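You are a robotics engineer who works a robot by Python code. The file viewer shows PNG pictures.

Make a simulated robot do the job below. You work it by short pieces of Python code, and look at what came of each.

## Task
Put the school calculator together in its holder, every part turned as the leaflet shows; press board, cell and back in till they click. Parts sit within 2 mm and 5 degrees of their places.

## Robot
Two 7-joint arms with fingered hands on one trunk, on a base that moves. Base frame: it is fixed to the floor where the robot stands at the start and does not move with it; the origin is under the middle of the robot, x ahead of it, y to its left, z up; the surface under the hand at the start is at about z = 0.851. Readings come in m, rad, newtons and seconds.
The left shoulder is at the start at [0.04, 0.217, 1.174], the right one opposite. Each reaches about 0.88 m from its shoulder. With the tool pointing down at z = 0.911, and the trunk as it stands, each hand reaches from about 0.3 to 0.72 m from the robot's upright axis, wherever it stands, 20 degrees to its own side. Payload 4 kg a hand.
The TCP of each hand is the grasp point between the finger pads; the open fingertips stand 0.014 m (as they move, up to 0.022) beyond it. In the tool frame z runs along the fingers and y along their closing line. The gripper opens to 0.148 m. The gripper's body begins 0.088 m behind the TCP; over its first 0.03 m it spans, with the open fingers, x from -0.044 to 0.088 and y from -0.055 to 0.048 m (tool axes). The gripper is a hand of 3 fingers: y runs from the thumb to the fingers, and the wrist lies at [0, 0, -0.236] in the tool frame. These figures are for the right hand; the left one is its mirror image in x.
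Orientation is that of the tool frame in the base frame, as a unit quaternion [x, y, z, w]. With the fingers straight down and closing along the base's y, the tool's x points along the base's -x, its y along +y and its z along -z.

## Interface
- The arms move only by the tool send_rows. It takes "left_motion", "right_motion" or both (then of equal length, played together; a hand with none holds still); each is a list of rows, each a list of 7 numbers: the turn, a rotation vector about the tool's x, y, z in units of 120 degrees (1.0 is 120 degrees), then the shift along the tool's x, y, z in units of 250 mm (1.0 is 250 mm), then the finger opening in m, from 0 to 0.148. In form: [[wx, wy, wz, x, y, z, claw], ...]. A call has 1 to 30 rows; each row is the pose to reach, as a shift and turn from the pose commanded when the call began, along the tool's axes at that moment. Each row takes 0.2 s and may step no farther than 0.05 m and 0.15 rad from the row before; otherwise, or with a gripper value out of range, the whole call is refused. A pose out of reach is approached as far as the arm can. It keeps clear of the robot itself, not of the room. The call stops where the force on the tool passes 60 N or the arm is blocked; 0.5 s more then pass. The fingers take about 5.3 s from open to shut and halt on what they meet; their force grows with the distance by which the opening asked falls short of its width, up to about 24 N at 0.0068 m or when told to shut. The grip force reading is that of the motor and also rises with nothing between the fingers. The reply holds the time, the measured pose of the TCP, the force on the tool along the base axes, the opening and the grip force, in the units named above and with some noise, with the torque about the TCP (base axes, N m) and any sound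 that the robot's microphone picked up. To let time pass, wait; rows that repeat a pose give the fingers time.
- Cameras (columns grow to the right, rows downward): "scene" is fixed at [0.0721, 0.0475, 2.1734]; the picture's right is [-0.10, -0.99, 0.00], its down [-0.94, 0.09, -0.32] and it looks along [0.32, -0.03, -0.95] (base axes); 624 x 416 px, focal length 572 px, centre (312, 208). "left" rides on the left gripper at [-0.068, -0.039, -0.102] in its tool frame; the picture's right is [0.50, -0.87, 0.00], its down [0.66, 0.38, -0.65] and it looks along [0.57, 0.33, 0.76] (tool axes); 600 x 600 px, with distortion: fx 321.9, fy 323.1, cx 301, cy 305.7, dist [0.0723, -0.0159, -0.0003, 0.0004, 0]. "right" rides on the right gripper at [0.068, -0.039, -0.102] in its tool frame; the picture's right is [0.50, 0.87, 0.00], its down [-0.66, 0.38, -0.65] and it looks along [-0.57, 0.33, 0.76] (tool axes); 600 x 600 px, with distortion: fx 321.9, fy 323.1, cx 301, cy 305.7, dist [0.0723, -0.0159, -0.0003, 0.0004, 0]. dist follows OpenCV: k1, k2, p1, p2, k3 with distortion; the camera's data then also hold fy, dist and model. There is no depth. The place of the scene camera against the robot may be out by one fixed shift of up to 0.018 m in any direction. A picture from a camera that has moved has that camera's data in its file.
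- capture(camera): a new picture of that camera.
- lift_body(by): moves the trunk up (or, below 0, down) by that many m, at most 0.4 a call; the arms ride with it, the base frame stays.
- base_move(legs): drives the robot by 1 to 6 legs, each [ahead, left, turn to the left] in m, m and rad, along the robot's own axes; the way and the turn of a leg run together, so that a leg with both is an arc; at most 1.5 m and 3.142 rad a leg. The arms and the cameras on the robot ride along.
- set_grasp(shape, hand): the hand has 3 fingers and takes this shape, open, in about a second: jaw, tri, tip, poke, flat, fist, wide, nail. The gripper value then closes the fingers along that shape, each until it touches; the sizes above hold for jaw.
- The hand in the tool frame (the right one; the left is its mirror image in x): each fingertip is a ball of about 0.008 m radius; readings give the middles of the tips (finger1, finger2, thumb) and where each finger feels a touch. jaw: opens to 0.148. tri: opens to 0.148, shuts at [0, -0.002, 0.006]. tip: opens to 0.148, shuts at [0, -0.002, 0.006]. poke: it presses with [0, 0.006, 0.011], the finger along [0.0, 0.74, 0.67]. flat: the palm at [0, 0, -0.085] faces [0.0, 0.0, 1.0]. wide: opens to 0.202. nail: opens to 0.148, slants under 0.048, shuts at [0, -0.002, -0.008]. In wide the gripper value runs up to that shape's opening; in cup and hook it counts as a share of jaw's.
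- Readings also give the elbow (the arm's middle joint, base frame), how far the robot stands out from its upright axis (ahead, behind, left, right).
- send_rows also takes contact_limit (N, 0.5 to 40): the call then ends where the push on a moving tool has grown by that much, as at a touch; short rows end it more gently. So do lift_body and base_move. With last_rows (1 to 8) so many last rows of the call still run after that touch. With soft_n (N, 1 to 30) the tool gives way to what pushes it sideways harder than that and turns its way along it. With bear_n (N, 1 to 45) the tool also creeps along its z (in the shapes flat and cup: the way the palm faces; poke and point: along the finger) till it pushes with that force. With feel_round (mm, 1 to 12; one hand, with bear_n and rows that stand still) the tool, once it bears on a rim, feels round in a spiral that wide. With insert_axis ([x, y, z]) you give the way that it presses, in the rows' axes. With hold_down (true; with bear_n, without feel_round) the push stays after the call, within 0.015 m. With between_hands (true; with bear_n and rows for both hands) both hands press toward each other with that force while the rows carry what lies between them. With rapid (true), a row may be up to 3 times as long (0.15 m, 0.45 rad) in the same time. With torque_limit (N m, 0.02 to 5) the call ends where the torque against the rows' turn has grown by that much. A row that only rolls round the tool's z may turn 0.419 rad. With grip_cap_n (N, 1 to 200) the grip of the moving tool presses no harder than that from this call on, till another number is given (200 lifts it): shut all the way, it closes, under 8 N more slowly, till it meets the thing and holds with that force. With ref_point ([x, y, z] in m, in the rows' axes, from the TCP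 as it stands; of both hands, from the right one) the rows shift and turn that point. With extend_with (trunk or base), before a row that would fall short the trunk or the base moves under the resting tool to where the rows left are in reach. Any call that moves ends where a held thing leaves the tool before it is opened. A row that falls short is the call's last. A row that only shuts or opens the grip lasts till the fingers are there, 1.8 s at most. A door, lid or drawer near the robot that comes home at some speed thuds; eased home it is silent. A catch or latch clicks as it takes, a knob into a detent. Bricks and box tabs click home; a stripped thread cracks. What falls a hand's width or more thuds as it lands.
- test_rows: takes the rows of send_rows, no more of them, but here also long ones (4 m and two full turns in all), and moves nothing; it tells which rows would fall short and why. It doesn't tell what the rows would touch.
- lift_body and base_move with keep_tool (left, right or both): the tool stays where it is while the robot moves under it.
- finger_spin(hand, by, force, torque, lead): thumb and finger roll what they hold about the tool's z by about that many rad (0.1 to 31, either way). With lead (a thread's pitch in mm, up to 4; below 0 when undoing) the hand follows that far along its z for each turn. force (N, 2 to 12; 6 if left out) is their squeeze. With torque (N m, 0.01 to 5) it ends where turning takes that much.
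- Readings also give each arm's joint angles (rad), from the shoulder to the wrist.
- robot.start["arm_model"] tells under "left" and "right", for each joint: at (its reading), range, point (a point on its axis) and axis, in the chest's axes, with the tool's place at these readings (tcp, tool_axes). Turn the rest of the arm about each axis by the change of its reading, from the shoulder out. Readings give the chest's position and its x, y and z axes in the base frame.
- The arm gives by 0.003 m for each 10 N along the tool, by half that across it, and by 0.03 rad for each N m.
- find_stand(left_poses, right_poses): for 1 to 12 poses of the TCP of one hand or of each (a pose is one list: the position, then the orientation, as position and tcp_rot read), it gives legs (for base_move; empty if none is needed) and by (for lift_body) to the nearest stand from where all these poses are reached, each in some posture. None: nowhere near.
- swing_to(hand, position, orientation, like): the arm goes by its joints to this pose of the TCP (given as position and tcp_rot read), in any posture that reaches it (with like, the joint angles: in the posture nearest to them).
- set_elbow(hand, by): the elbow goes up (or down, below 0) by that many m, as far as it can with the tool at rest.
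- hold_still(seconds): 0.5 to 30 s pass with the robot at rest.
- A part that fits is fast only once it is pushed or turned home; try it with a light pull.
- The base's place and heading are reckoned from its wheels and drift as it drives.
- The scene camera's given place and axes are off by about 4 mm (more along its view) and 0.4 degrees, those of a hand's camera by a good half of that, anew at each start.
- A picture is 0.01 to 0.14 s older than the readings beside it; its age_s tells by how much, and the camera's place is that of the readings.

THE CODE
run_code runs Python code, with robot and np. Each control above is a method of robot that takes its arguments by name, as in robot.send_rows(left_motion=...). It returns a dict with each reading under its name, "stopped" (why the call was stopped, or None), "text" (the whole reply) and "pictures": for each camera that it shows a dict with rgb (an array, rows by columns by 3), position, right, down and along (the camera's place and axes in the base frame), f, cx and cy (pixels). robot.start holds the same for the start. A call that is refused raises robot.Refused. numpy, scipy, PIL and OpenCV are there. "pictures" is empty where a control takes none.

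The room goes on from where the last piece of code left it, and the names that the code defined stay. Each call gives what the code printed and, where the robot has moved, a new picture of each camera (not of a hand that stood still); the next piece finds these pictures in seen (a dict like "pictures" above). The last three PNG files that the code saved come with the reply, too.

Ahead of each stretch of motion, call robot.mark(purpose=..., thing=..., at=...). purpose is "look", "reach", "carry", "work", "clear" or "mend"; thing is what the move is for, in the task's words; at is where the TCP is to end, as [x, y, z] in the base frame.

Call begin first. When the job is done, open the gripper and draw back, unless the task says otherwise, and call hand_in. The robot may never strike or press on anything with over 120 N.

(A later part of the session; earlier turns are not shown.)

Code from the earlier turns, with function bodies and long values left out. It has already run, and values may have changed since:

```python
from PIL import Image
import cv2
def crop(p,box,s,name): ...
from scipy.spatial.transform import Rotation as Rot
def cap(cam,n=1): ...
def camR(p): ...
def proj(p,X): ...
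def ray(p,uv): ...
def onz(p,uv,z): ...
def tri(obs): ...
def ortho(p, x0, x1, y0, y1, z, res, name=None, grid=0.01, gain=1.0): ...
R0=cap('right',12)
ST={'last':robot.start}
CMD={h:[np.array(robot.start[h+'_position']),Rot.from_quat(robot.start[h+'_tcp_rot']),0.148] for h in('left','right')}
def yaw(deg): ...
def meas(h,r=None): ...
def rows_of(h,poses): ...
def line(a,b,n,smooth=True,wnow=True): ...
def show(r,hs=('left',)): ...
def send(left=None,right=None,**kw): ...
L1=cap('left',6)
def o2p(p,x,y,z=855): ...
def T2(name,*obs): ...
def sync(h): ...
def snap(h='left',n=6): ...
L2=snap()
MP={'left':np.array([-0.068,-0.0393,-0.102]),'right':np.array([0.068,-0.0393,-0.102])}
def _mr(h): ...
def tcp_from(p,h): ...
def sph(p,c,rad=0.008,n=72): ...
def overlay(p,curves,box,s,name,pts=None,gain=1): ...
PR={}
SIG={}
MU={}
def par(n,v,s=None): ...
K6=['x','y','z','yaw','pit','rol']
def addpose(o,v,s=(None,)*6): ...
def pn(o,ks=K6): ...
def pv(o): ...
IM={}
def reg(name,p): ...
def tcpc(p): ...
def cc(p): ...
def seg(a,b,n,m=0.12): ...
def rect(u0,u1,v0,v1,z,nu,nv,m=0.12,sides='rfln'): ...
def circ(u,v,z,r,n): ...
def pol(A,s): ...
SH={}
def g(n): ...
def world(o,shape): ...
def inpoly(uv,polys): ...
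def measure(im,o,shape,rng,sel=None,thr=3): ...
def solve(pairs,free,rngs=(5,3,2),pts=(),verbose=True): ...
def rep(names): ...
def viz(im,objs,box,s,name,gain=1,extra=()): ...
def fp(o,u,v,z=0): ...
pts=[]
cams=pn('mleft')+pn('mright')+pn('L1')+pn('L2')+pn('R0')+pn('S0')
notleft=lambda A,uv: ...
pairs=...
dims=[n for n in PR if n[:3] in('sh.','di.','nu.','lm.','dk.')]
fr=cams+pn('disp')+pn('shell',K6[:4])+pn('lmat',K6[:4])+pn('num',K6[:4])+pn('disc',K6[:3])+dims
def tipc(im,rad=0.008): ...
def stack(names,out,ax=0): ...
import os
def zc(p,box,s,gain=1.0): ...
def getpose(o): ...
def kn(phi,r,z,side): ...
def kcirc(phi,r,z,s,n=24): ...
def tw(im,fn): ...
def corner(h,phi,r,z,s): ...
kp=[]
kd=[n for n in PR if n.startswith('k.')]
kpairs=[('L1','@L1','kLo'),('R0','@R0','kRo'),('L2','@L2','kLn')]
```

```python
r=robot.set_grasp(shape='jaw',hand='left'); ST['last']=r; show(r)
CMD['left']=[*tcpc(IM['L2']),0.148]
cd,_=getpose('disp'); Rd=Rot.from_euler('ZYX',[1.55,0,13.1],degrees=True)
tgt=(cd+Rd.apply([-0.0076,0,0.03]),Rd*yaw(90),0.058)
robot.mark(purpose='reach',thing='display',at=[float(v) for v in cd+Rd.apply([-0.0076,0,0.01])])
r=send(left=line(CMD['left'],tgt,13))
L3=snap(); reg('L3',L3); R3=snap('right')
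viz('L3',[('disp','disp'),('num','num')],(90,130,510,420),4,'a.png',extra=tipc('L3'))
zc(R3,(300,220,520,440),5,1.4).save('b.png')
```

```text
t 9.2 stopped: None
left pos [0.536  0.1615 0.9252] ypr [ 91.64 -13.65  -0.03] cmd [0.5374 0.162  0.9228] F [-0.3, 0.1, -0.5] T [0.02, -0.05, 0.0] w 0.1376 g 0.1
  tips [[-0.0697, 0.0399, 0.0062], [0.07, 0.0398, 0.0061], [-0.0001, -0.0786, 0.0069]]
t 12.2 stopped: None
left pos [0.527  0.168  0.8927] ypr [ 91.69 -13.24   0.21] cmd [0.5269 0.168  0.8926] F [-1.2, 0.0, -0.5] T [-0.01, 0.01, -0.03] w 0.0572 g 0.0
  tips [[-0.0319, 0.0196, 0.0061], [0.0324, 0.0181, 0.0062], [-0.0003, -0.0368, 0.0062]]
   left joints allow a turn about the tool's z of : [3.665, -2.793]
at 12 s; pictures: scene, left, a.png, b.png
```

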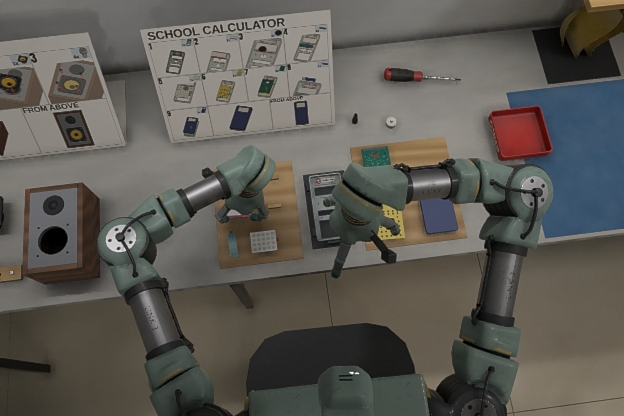

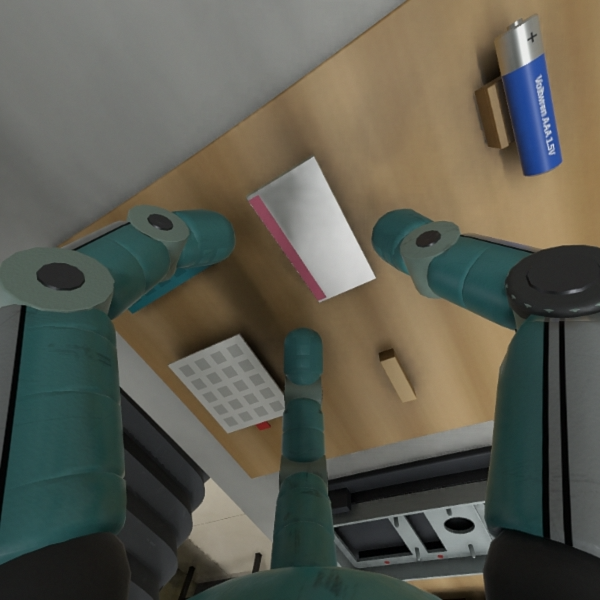

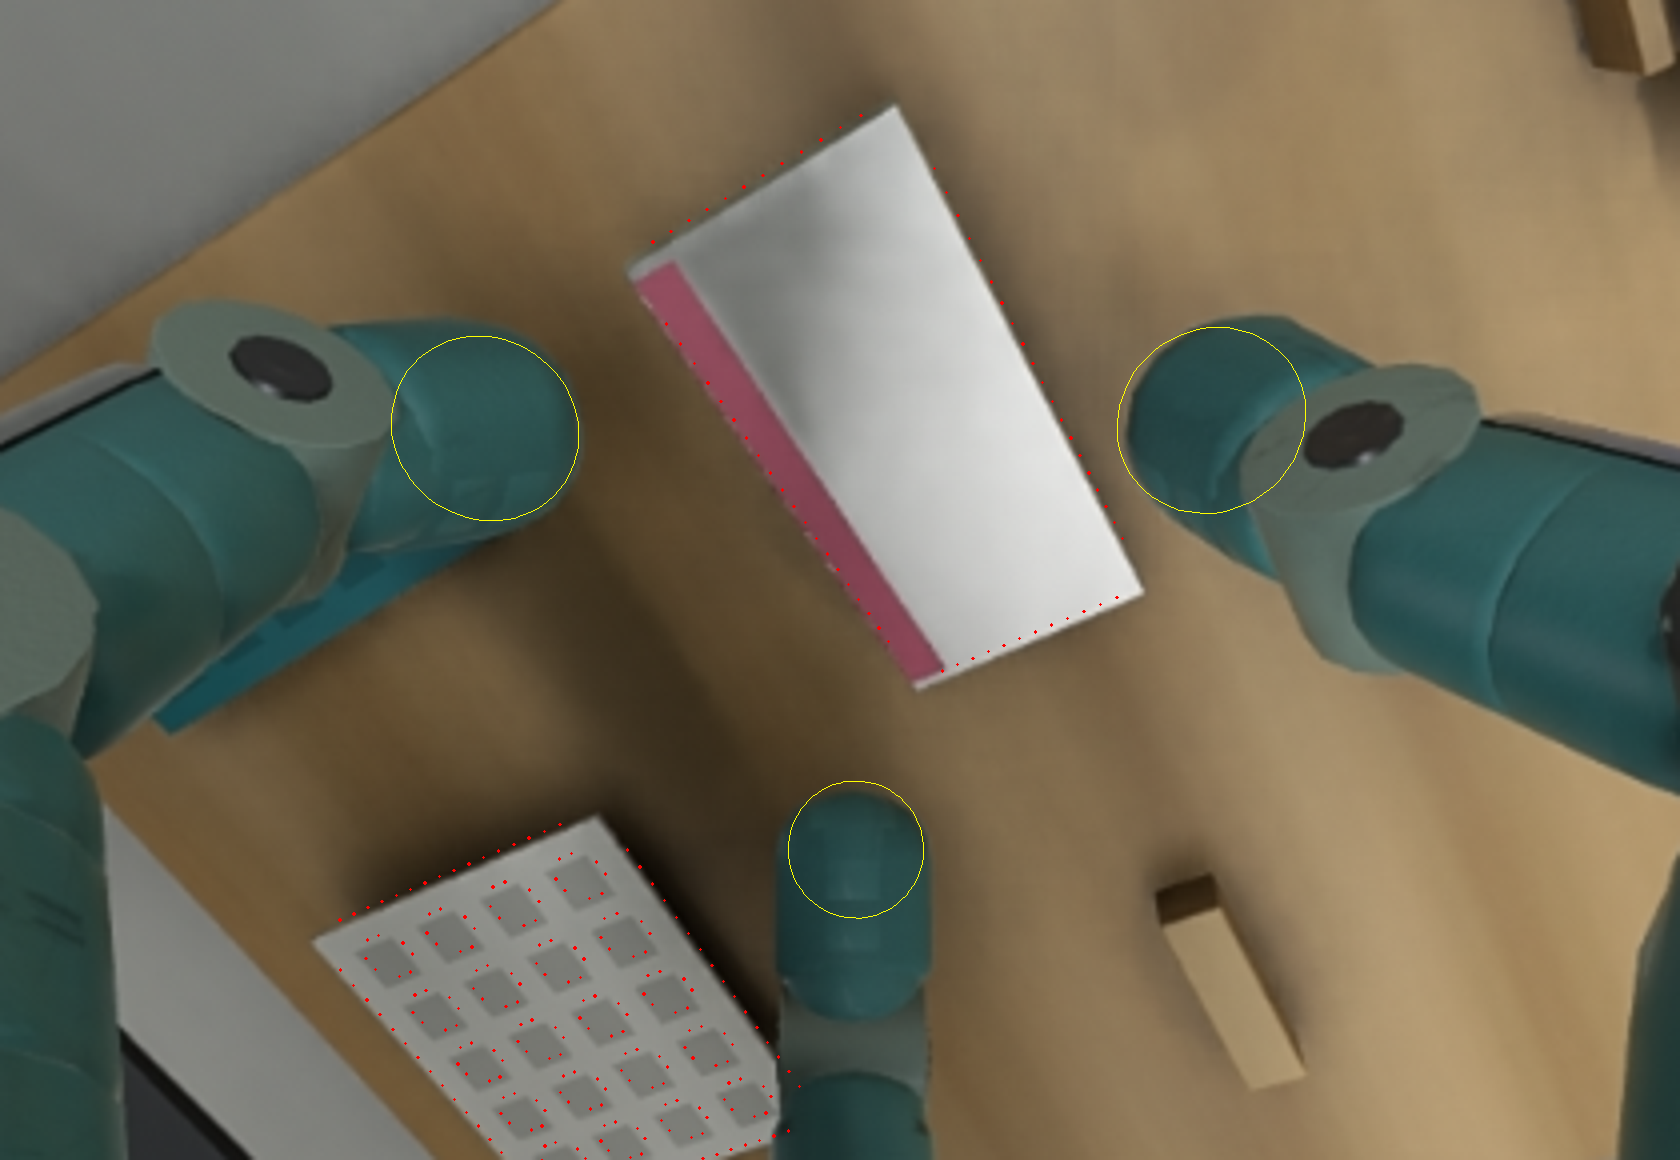

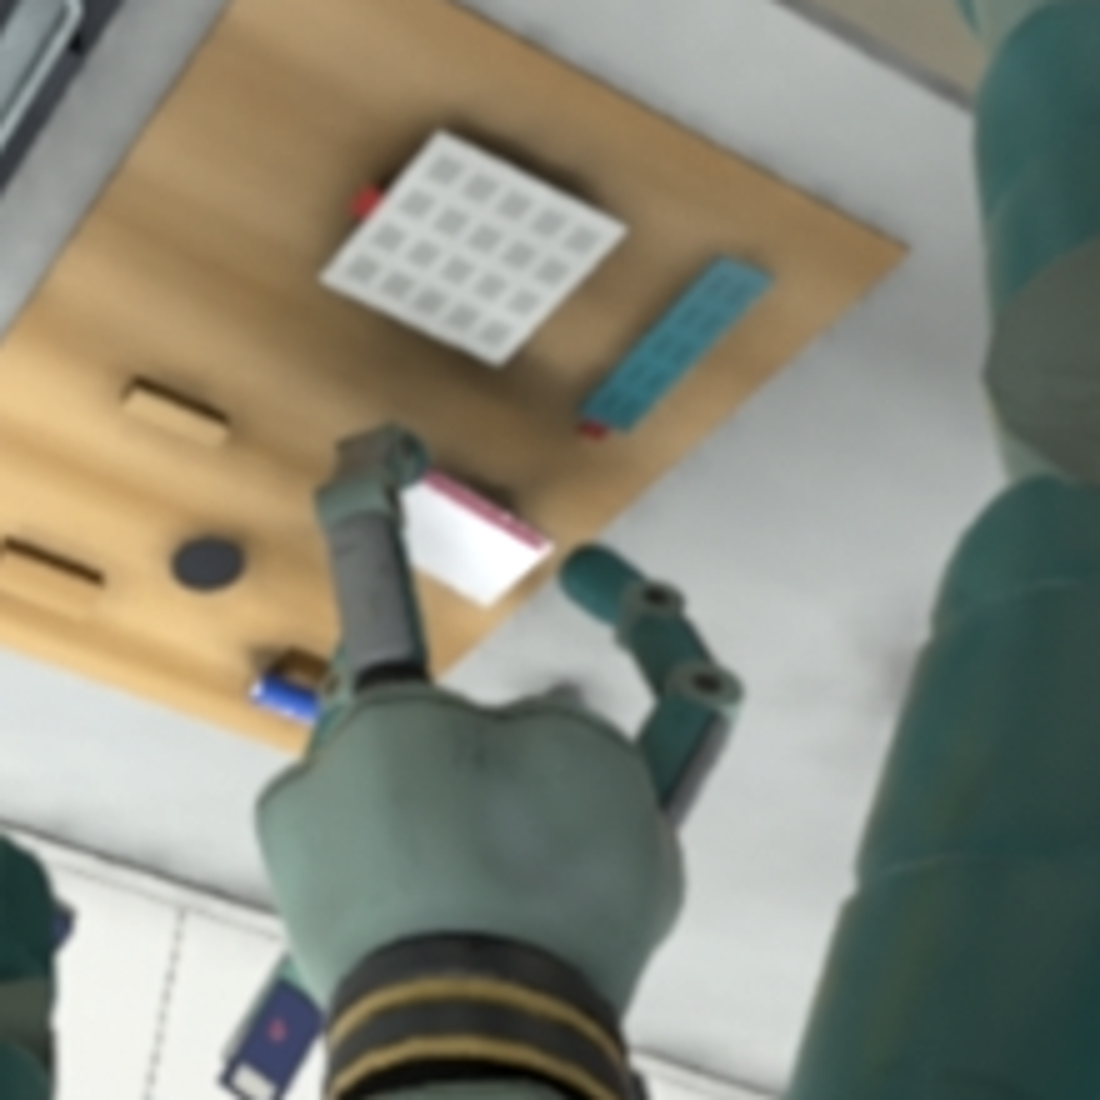

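```python
def capjoint(im,uv,phi,s):
    p=cc(im); t,R=tcpc(IM[im]); o=R.inv().apply(p['position']-t)*1000; d=R.inv().apply(ray(p,np.array(uv,float)))
    c,e,tt=kn(phi,0,0,0); k=(s-o@tt)/(d@tt); X=o+k*d; return np.array([X@e,X[2]])
print('L3 distal f',capjoint('L3',(90+281/4-.5,130+368/4-.5),150,8.4),'t',capjoint('L3',(90+1354/4-.5,130+434/4-.5),270,-8.4))
print('mid f L1',capjoint('L1',(1,273),150,10.4),'L2',capjoint('L2',(14,272.5),150,10.4),'L3',capjoint('L3',(60,277),150,10.4))
def fingers(tips,shape='jaw'):
    out=[]
    for i,q in enumerate(np.array(tips)*1000):
        r=np.hypot(q[0],q[1]); e=np.array([q[0],q[1],0])/r
        a=np.interp(r,[8,37,82],[42,32 if i<2 else 20,-7.6]) if shape!='nail' else np.interp(r,[8,32,38,82],[55,52,45,-7.6])
        a=np.radians(a); j1=q+24.3*(np.sin(a)*e-[0,0,np.cos(a)])
        b=np.array([33.,-84]); d=np.array([j1@e,j1[2]])-b; D=np.linalg.norm(d); l1,l2=48,34
        x=min((D*D+l1*l1-l2*l2)/(2*D),l1); y=np.sqrt(l1*l1-x*x); m=b+d/D*x+np.array([d[1],-d[0]])/D*y
        out.append([q,j1,e*m[0]+[0,0,m[1]],e*b[0]+[0,0,b[1]]])
    return out
print([np.round(f[2],1) for f in fingers(L3['tips'])])
def mkmask(im,shape='jaw',teal=True):
    p=cc(im); t,R=tcpc(IM[im]); M=np.zeros(p['rgb'].shape[:2],np.uint8)
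    for f in fingers(p['tips'],shape):
        for (a,b,r0,r1) in((f[0],f[1],9.3,12),(f[1],f[2],12,14),(f[2],f[3],14,14)):
            for s in np.linspace(0,1,9):
                uv=proj(p,sph(p,t+R.apply((a*(1-s)+b*s)/1000),(r0*(1-s)+r1*s)/1000,24)); uv=uv[(uv[:,0]>-1500)&(abs(uv).max(1)<3000)]
                if len(uv)>3: cv2.fillConvexPoly(M,cv2.convexHull(uv.astype(np.int32)),1)
    if teal:
        c=p['rgb'].astype(float); T_=((c[...,1]>1.45*c[...,0])&(c[...,2]>1.35*c[...,0])&(c[...,2]<1.25*c[...,1])).astype(np.uint8)
        M|=cv2.dilate(cv2.morphologyEx(T_,cv2.MORPH_OPEN,np.ones((3,3))),np.ones((7,7)))
    IM[im]['mask']=M>0
mkmask('L3')
Image.fromarray((L3['rgb']*np.where(L3['mask'],0.5,1)[...,None]).astype(np.uint8)).save('a.png')
def loosen(n):
    for k,s in zip(K6,[0.8]*3+[0.12]*3): SIG[n+'.'+k]=s
for n in('L1','L2','L3','R0'): loosen(n)
p3=[('L3',o,o) for o in('disp','num','lmat')]+[('L3','shell','shell',lambda A,uv:A[:,1]<15)]
solve(p3,pn('L3')); rep(pn('L3'))
pairs+=p3
MU['lmat.z']=853; SIG['lmat.z']=1
solve(pairs+kpairs,fr+kd+pn('L3'),rngs=(2,),pts=kp)
for o in('mleft','mright','L1','L2','L3','R0','S0','disp','shell','lmat','num','disc'): rep(pn(o))
rep(dims)
t,R=tcpc(L3); cd,Rd_=getpose('disp'); print('disp in tool',R.inv().apply(cd-t),(R*yaw(90).inv()).as_euler('ZYX',degrees=True))
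```

```text
L3 distal f [ 51.5768 -13.0026] t [ 45.2153 -16.2613]
mid f L1 [ 65.9714 -50.9499] L2 [ 64.7457 -49.9033] L3 [ 59.1578 -47.2728]
[array([-53.4,  32.8, -46.2]), array([ 54.5,  30.4, -46.1]), array([ -0.5, -62.3, -46. ])]
L3/disp n=64 med=0.11; L3/num n=211 med=0.05; L3/lmat n=46 med=0.17; L3/shell n=18 med=0.10
L3.x=0.44(0.03), L3.y=0.83(0.02), L3.z=-0.37(0.07), L3.yaw=0.00(0.02), L3.pit=0.01(0.04), L3.rol=0.06(0.02)
L1/disp n=64 med=0.07; L1/num n=224 med=0.06; L1/lmat n=104 med=0.09; L2/disp n=64 med=0.05; L2/num n=221 med=0.06; L2/lmat n=78 med=0.15; R0/disp n=61 med=0.16; R0/num n=224 med=0.10; R0/lmat n=120 med=0.15; S0/lmat n=113 med=0.14; S0/numo n=64 med=0.09; S0/disc n=36 med=0.24; L1/disc n=35 med=0.13; R0/disc n=36 med=0.12; L1/shell n=147 med=0.06; L2/shell n=126 med=0.10; R0/shell n=158 med=0.22; L3/disp n=64 med=0.09; L3/num n=211 med=0.05; L3/lmat n=46 med=0.11; L3/shell n=18 med=0.07; L1/kLo n=16 med=0.38; R0/kRo n=42 med=0.30; L2/kLn n=0 med=-1.00
mleft.x=2.31(0.75), mleft.y=2.15(0.46), mleft.z=3.88(1.09), mleft.yaw=-0.06(0.06), mleft.pit=-0.00(0.06), mleft.rol=-0.06(0.07)
mright.x=5.80(0.87), mright.y=1.48(0.51), mright.z=-1.81(1.12), mright.yaw=0.05(0.05), mright.pit=-0.09(0.08), mright.rol=0.20(0.10)
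L1.x=-0.16(0.45), L1.y=-0.99(0.46), L1.z=0.87(0.46), L1.yaw=0.05(0.06), L1.pit=-0.03(0.07), L1.rol=-0.01(0.06)
L2.x=0.59(0.44), L2.y=-0.11(0.45), L2.z=-0.39(0.45), L2.yaw=0.04(0.06), L2.pit=-0.03(0.07), L2.rol=0.12(0.06)
L3.x=0.40(0.44), L3.y=0.53(0.45), L3.z=-0.27(0.51), L3.yaw=0.00(0.06), L3.pit=0.00(0.07), L3.rol=0.06(0.06)
R0.x=-0.79(0.68), R0.y=0.63(0.69), R0.z=-0.24(0.65), R0.yaw=0.03(0.08), R0.pit=0.18(0.09), R0.rol=-0.11(0.10)
S0.x=5.25(5.11), S0.y=-5.68(6.20), S0.z=-0.16(5.57), S0.yaw=-0.13(0.11), S0.pit=-0.08(0.23), S0.rol=-0.12(0.27)
disp.x=534.26(0.48), disp.y=174.69(0.68), disp.z=863.60(0.91), disp.yaw=1.55(0.12), disp.pit=-0.44(0.38), disp.rol=13.11(0.30)
shell.x=533.38(0.51), shell.y=-45.95(0.60), shell.z=865.50(0.90), shell.yaw=1.55(0.10), shell.pit=0.00(0.00), shell.rol=0.00(0.00)
lmat.x=528.60(0.47), lmat.y=129.05(0.59), lmat.z=853.10(0.90), lmat.yaw=1.54(0.07), lmat.pit=0.00(0.00), lmat.rol=0.00(0.00)
num.x=451.34(0.43), num.y=117.35(0.56), num.z=866.70(0.89), num.yaw=1.55(0.09), num.pit=0.00(0.00), num.rol=0.00(0.00)
disc.x=587.54(0.58), disc.y=128.79(0.60), disc.z=857.56(0.93), disc.yaw=0.00(0.00), disc.pit=0.00(0.00), disc.rol=0.00(0.00)
sh.rn=9.41(0.06), sh.d0=21.29(0.12), sh.d1=43.04(0.18), sh.dw=28.75(0.17), sh.f0=-30.77(0.14), sh.f1=-17.27(0.11), sh.fw=27.71(0.18), sh.n0=-87.82(0.34), sh.n1=-42.39(0.18), sh.nw=27.74(0.15), di.a=15.63(0.07), di.b=31.70(0.14), nu.a=25.44(0.10), nu.b=30.38(0.11), nu.pu=11.35(0.05), nu.pv=11.07(0.04), nu.su=3.44(0.02), nu.sv=3.67(0.02), lm.a=128.28(0.46), lm.b=100.49(0.36), dk.r=12.17(0.07)
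disp in tool [ 0.0004 -0.0069  0.0292] [ 1.7147  0.1553 13.2313]
at 12 s; pictures: a.png
```

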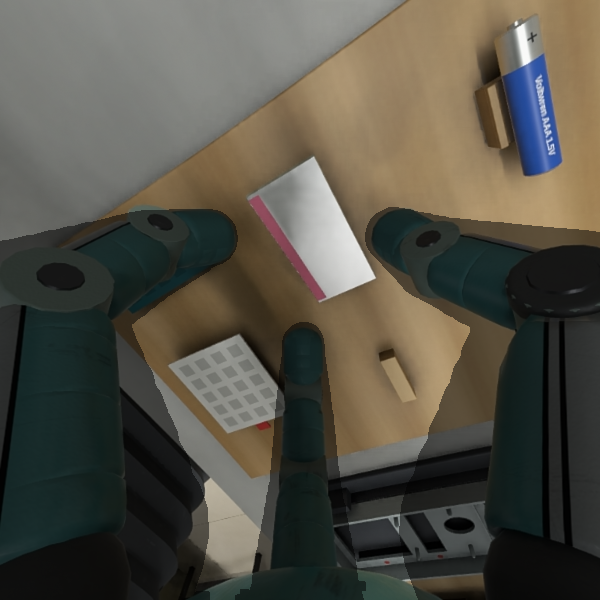

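```python
for n,v in dict(u0=-94,u1=72,w=40.5,t=2,h=11.5).items(): par('rim.'+n,v)
SH['rim']=lambda: np.vstack([pol(rect(g('rim.u0'),g('rim.u1'),-g('rim.w'),g('rim.w'),g('rim.h'),24,14,0.13),1),pol(rect(g('rim.u0')+g('rim.t'),g('rim.u1')-g('rim.t'),-g('rim.w')+g('rim.t'),g('rim.w')-g('rim.t'),g('rim.h'),24,14,0.13),-1)])
def inshell(X): t,R=getpose('shell'); return R.inv().apply(X-t)*1000
def fromshell(u,v,z): t,R=getpose('shell'); return t+R.apply(np.array([u,v,z])/1000)
def T3(name,*obs):
    X,e=tri([(cc(i),np.array(uv,float)) for i,uv in obs]); print(name,np.round(inshell(X),1),e)
a=lambda x,y:('L1',(280+x/6-.5,260+y/6-.5)); b=lambda x,y:('L2',(320+x/8-.5,400+y/8-.5)); c=lambda x,y:('R0',(190+x/5-.5,150+y/5-.5))
T3('rim nl',a(180,625),c(622,352)); T3('rim nr',a(362,815),c(322,196),b(195,1105))
def oshell(im,z,name=None,box=(-102,80,-48,48),res=0.15,gain=1.0,grid=10,o='shell'):
    p=dict(cc(im)); t,R=getpose(o); p['position']=R.inv().apply(p['position']-t)
    for k in('right','down','along'): p[k]=R.inv().apply(p[k])
    return ortho(p,*[v/1000 for v in box],z/1000,res/1000,name,grid/1000 if grid else 0,gain)
stack([oshell('L1',0,res=0.18,box=(-102,80,-52,42)),oshell('L2',0,res=0.18,box=(-102,80,-52,42)),oshell('R0',0,res=0.18)],'a.png',1)
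stack([oshell('L1',11,res=0.18),oshell('L2',11,res=0.18),oshell('R0',11,res=0.18)],'b.png',1)
```

```text
rim nl [-92.7  36.6  10.7] [array([-0.1, -0. ]), array([-0.1,  0. ])]
rim nr [-92.1 -36.8   9.3] [array([0.8, 0.4]), array([ 0.1, -0. ]), array([-1. , -0.7])]
at 12 s; pictures: a.png, b.png
```

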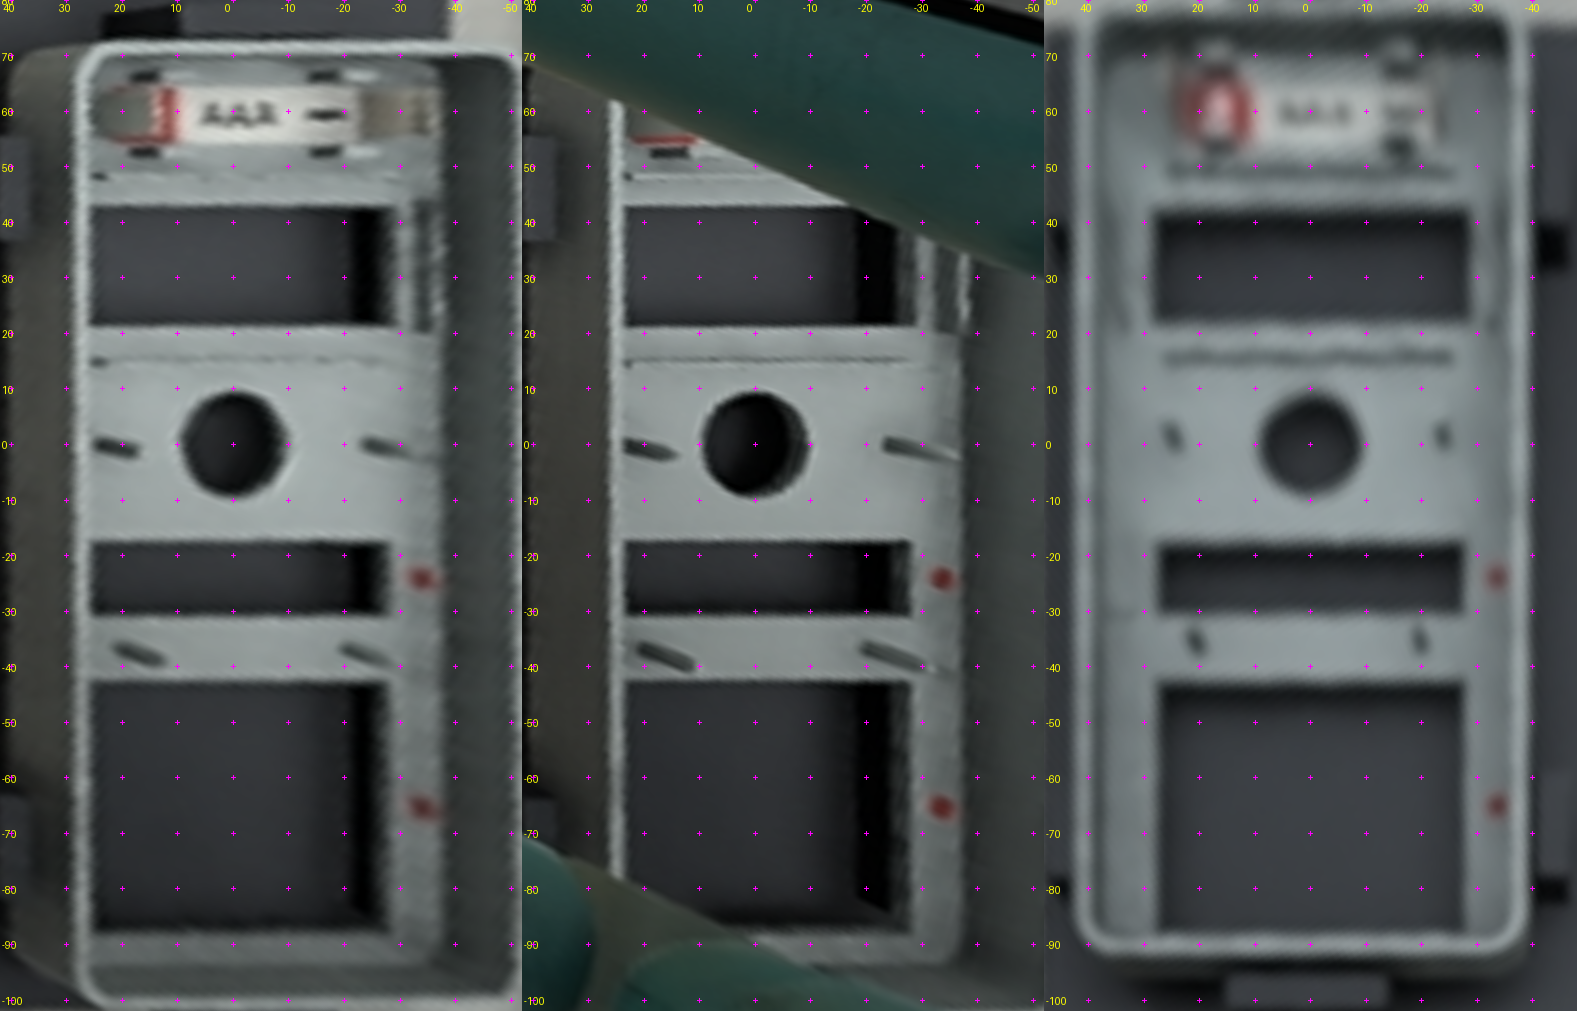

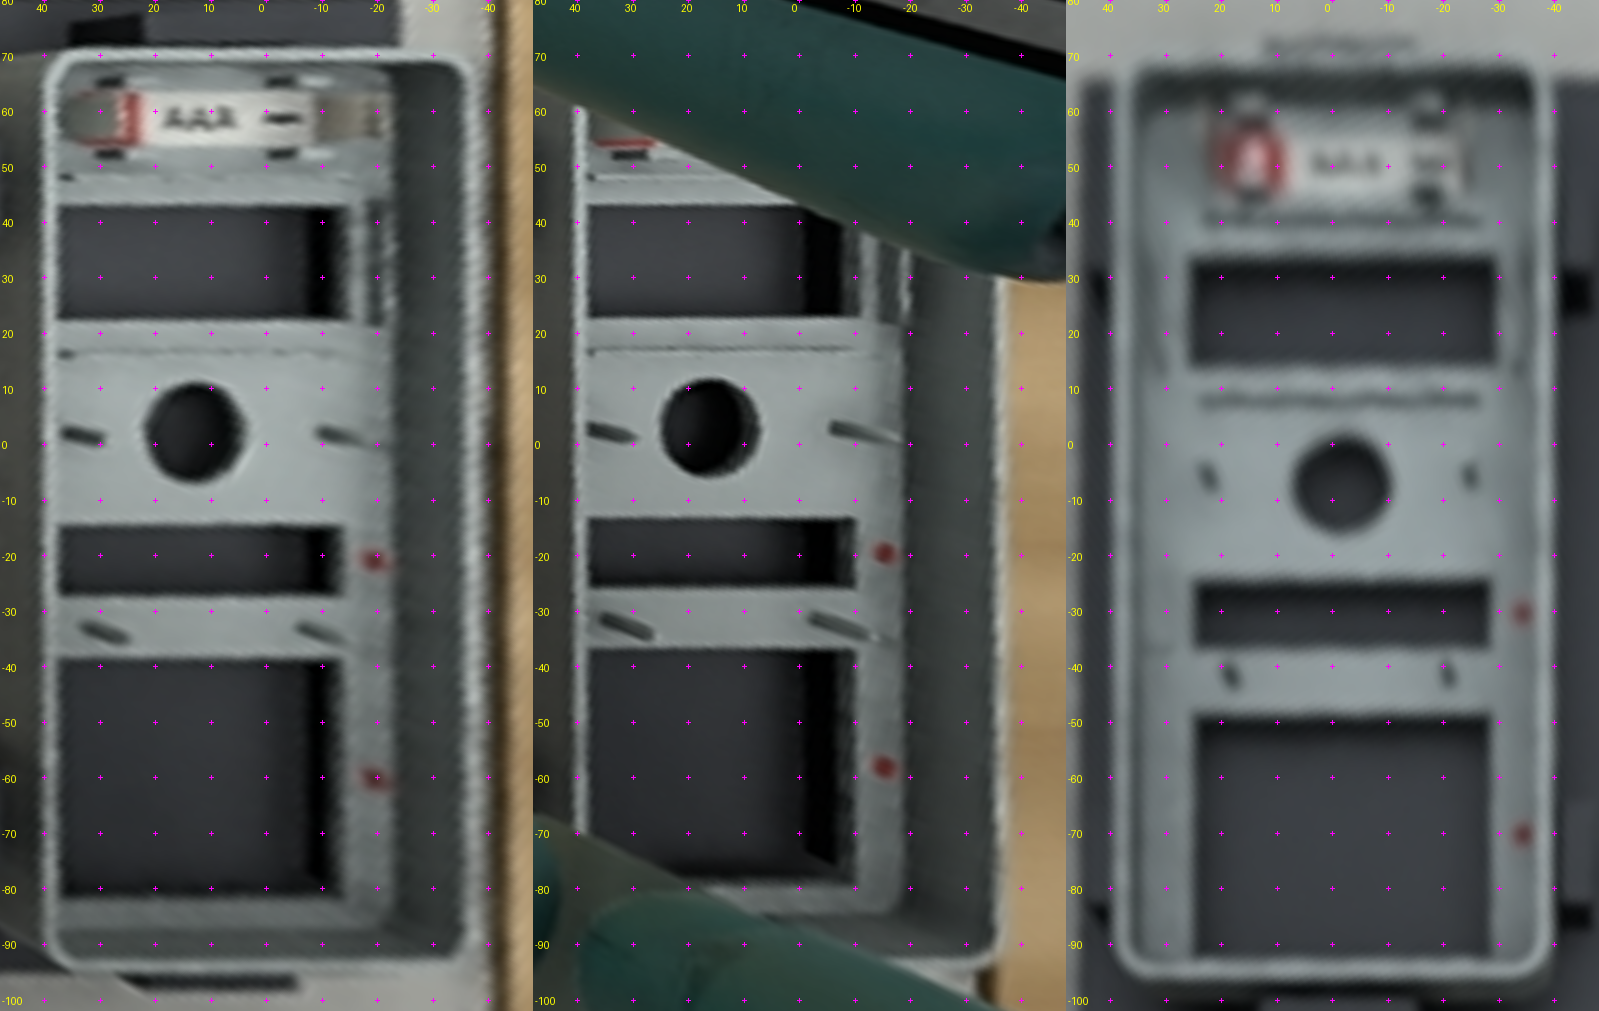

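```python
t,R=tcpc(L3); CMD['left']=[t,R,0.058]
Rg=Rd*yaw(90)
def at(d,w): return (cd+Rd.apply([-0.0077,0,d/1000]),Rg,w)
ps=line(CMD['left'],at(13,0.05),6)+[at(13-0.5*i,0.05) for i in range(1,11)]
r=send(left=ps,contact_limit=2)
L4=snap(); reg('L4',L4); loosen('L4'); mkmask('L4')
p4=[('L4',o,o) for o in('num','lmat')]
solve(p4,pn('L4')); rep(pn('L4'))
t,R=tcpc(L4); print('disp in tool',R.inv().apply(cd-t),'tips world',t+R.apply(L4['tips']))
viz('L4',[('disp','disp'),('num','num')],(150,150,450,450),4,'a.png',extra=tipc('L4'))
```

```text
t 15.3 stopped: stopped in row 13 (left hand): the force on the tool changed by as much as was asked; the commanded pose now lies on the row's line, as far along as the tool got
left pos [0.526  0.1743 0.8742] ypr [ 91.74 -13.07  -0.28] cmd [0.526  0.1743 0.8742] F [-0.4, -0.6, -0.3] T [-0.05, 0.03, -0.02] w 0.0496 g 0.1
  tips [[-0.0279, 0.0159, 0.0057], [0.0293, 0.0162, 0.006], [0.0, -0.0329, 0.0056]]
   left joints allow a turn about the tool's z of : [3.665, -2.793]
   stopped in row 13 (left hand) : the force on the tool changed by as much as was asked; the commanded pose now lies on the row's line, as far along as the tool got
L4/num n=203 med=0.06; L4/lmat n=34 med=0.15
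L4.x=0.42(0.10), L4.y=-1.06(0.04), L4.z=0.25(0.11), L4.yaw=0.02(0.04), L4.pit=0.08(0.05), L4.rol=0.08(0.04)
disp in tool [ 0.0012 -0.0083  0.0107] tips world [[0.5092 0.2012 0.875 ]
 [0.5107 0.1456 0.8617]
 [0.5589 0.1755 0.869 ]]
at 15 s; pictures: scene, left, a.png
```

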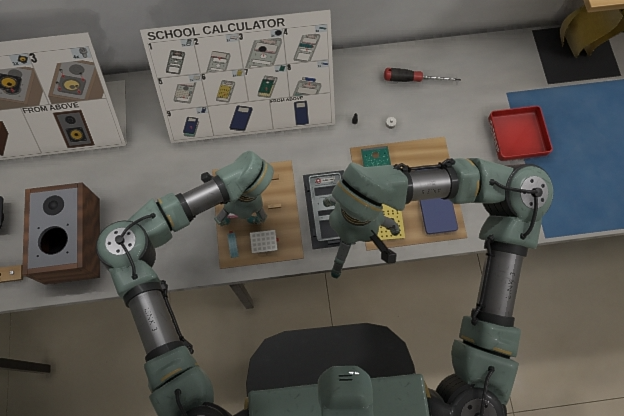

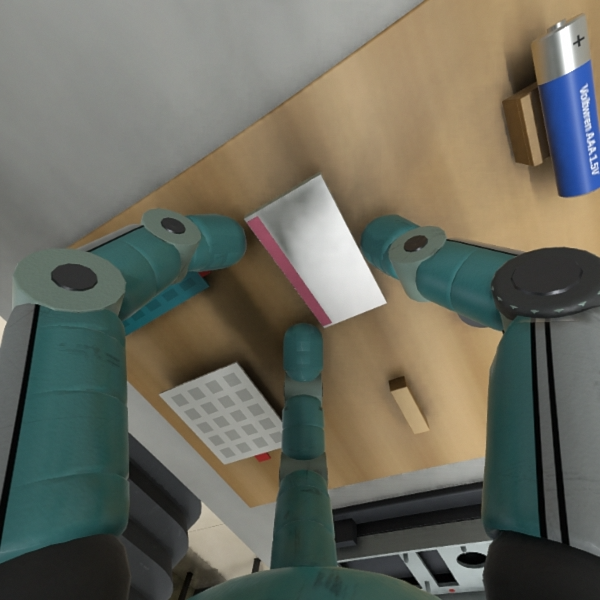

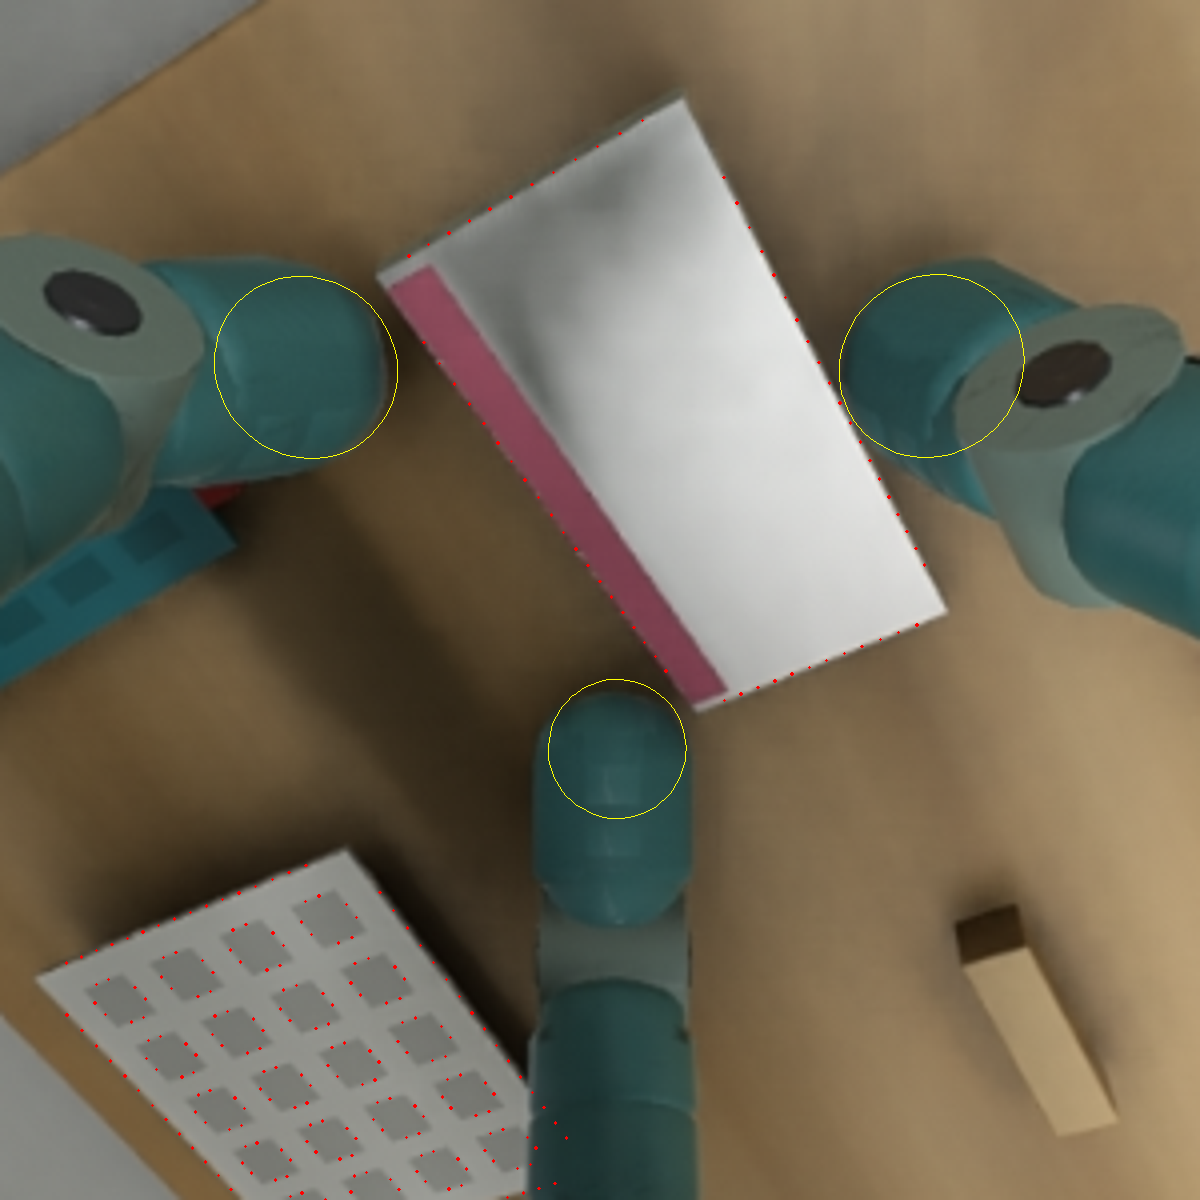

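```python
t,R=tcpc(L4); CMD['left']=[t,R,0.05]
Rg=Rot.from_euler('ZYX',[1.55,0,10.6],degrees=True)*yaw(90)
pg=cd+Rd.apply([-0.0078,0.0005,0.0088])
ps=line(CMD['left'],(pg,Rg,0.05),2)+[(pg,Rg,0.0)]*3
r=send(left=ps,grip_cap_n=5)
def look(n,h='left',shape='jaw',teal=True,k=5):
    p=snap(h,k); reg(n,p); loosen(n); mkmask(n,shape,teal); return p
look('L5'); solve([('L5',o,o) for o in('num','lmat')],pn('L5')); rep(pn('L5'))
viz('L5',[('disp','disp'),('num','num')],(150,150,450,450),4,'a.png',extra=tipc('L5'))
```

```text
t 19.0 stopped: None
left pos [0.5254 0.1718 0.8749] ypr [ 91.13 -10.47   0.14] cmd [0.5265 0.173  0.8723] F [-3.7, -0.9, 6.8] T [0.03, -0.05, 0.02] w 0.0203 g 5.0
  tips [[-0.0059, 0.0061, 0.0056], [0.0069, 0.0061, 0.0056], [-0.0008, -0.0281, 0.0057]]
   left_mean force : [-3.03, -1.05, 6.44]
   left_touch : [[-0.0049, 0.0031, 0.0112], [0.0055, 0.0037, 0.0105], [-0.0024, -0.0291, 0.0138]]
   right_mean force : [0.11, -0.15, -0.14]
   left joints allow a turn about the tool's z of : [3.665, -2.793]
L5/num n=123 med=0.05; L5/lmat n=40 med=0.29
L5.x=0.04(0.08), L5.y=-0.75(0.04), L5.z=-1.04(0.11), L5.yaw=0.09(0.03), L5.pit=-0.08(0.05), L5.rol=0.02(0.04)
at 19 s; pictures: scene, left, a.png
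```

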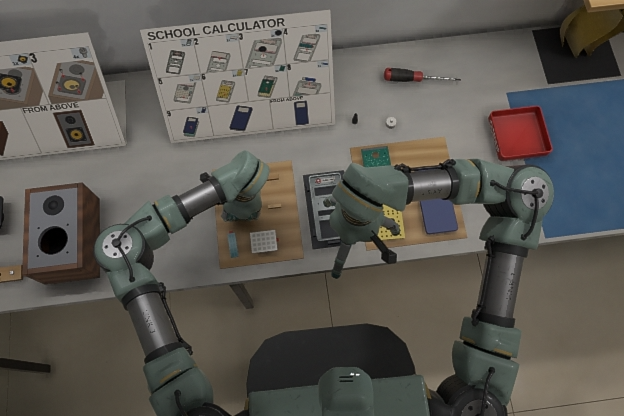

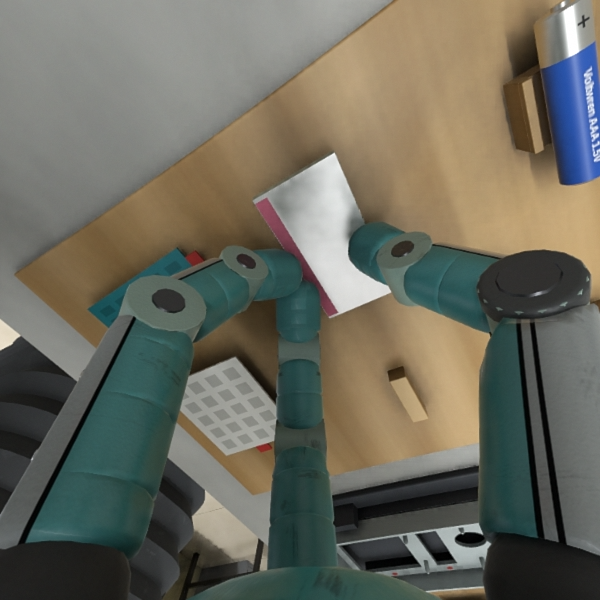

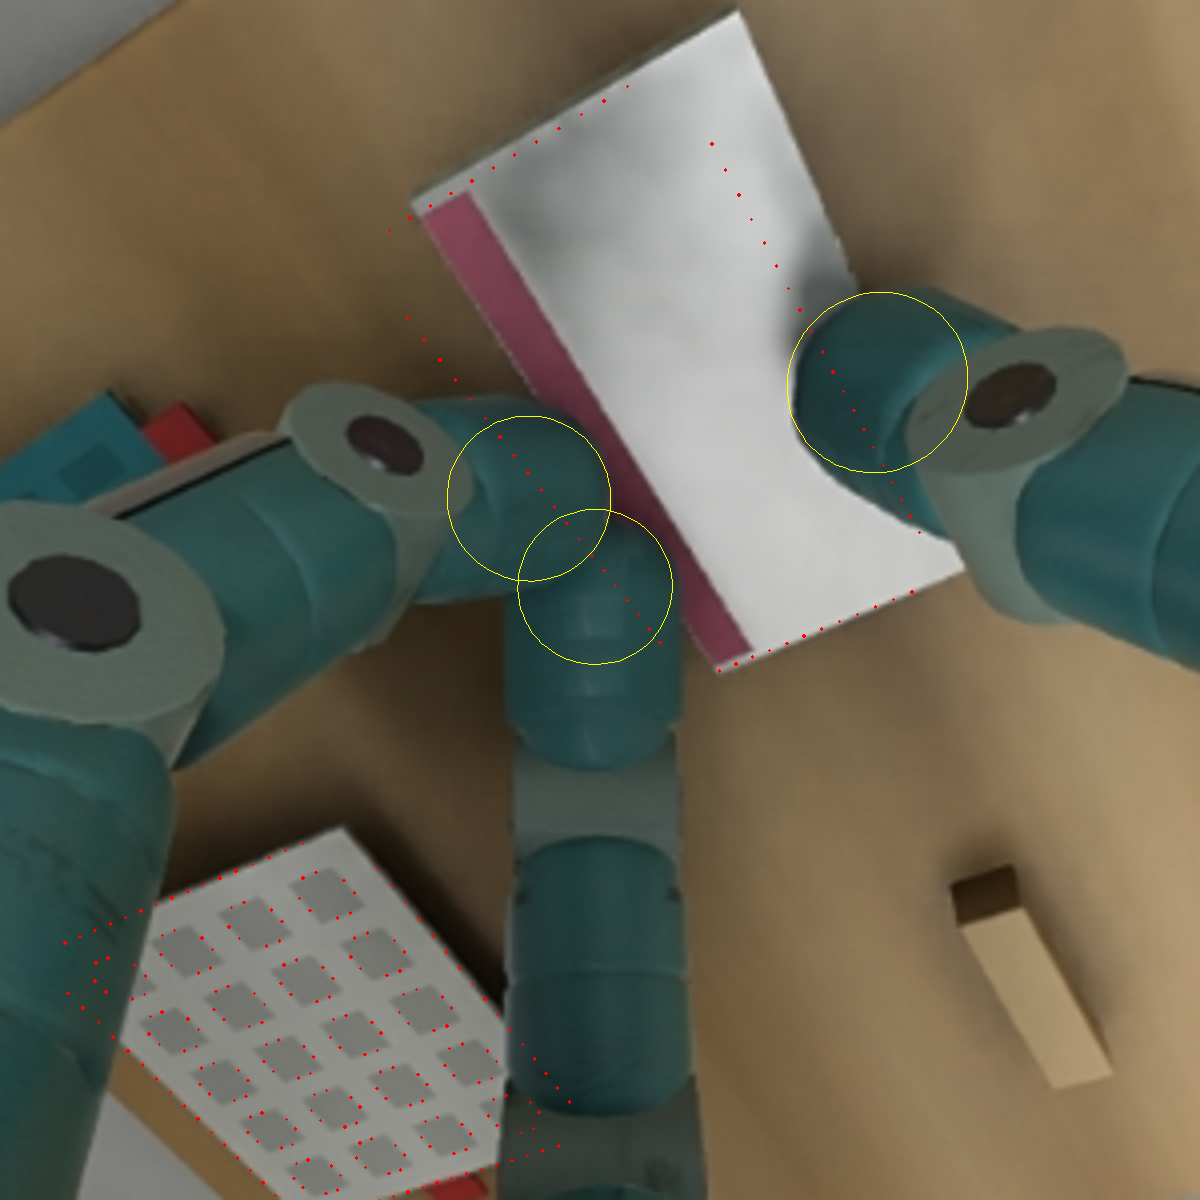

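```python
def setpose(o,t,R):
    for k,v in zip(K6,list(np.asarray(t)*1000)+list(R.as_euler('ZYX',degrees=True))): 
        if o+'.'+k not in PR: par(o+'.'+k,v)
        PR[o+'.'+k]=float(v); MU[o+'.'+k]=float(v)
def cp(o,o2): setpose(o2,*getpose(o))
cp('disp','d5')
z=lambda x,y:np.array([150+x/4-.5,150+y/4-.5])
q=[('L5',fp('d5',15.6,31.6),z(739,10),1),('L5',fp('d5',-15.6,31.6),z(412,206),1),('L5',fp('d5',-15.6,-31.6),z(719,674),1),('L5',fp('d5',15.6,-31.6),z(975,568),3)]
solve([],pn('d5'),rngs=(5,),pts=q); solve([('L5','d5','disp')],pn('d5'),rngs=(3,2)); rep(pn('d5'))
t,R=tcpc(IM['L5']); c5,R5=getpose('d5')
print('tips in disp frame',R5.inv().apply(t+R.apply(IM['L5']['tips'])-c5)*1000)
print('touch in disp frame',R5.inv().apply(t+R.apply(ST['last']['left_touch'])-c5)*1000)
R5_=snap('right'); zc(R5_,(320,240,480,400),7,1.4).save('b.png')
viz('L5',[('d5','disp')],(200,130,420,350),5,'a.png')
```

```text
L5/disp n=38 med=0.04
d5.x=539.38(0.07), d5.y=175.36(0.06), d5.z=863.62(0.23), d5.yaw=0.09(0.15), d5.pit=3.64(0.56), d5.rol=11.37(0.20)
tips in disp frame [[-20.599    2.7182   4.0698]
 [-20.2044 -10.074    4.2781]
 [ 13.6912  -1.2956   6.0018]]
touch in disp frame [[-17.2528   1.7328  -1.3331]
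 [-17.5711  -8.6697  -0.4993]
 [ 15.1052   0.2178  -2.0531]]
at 19 s; pictures: b.png, a.png
```

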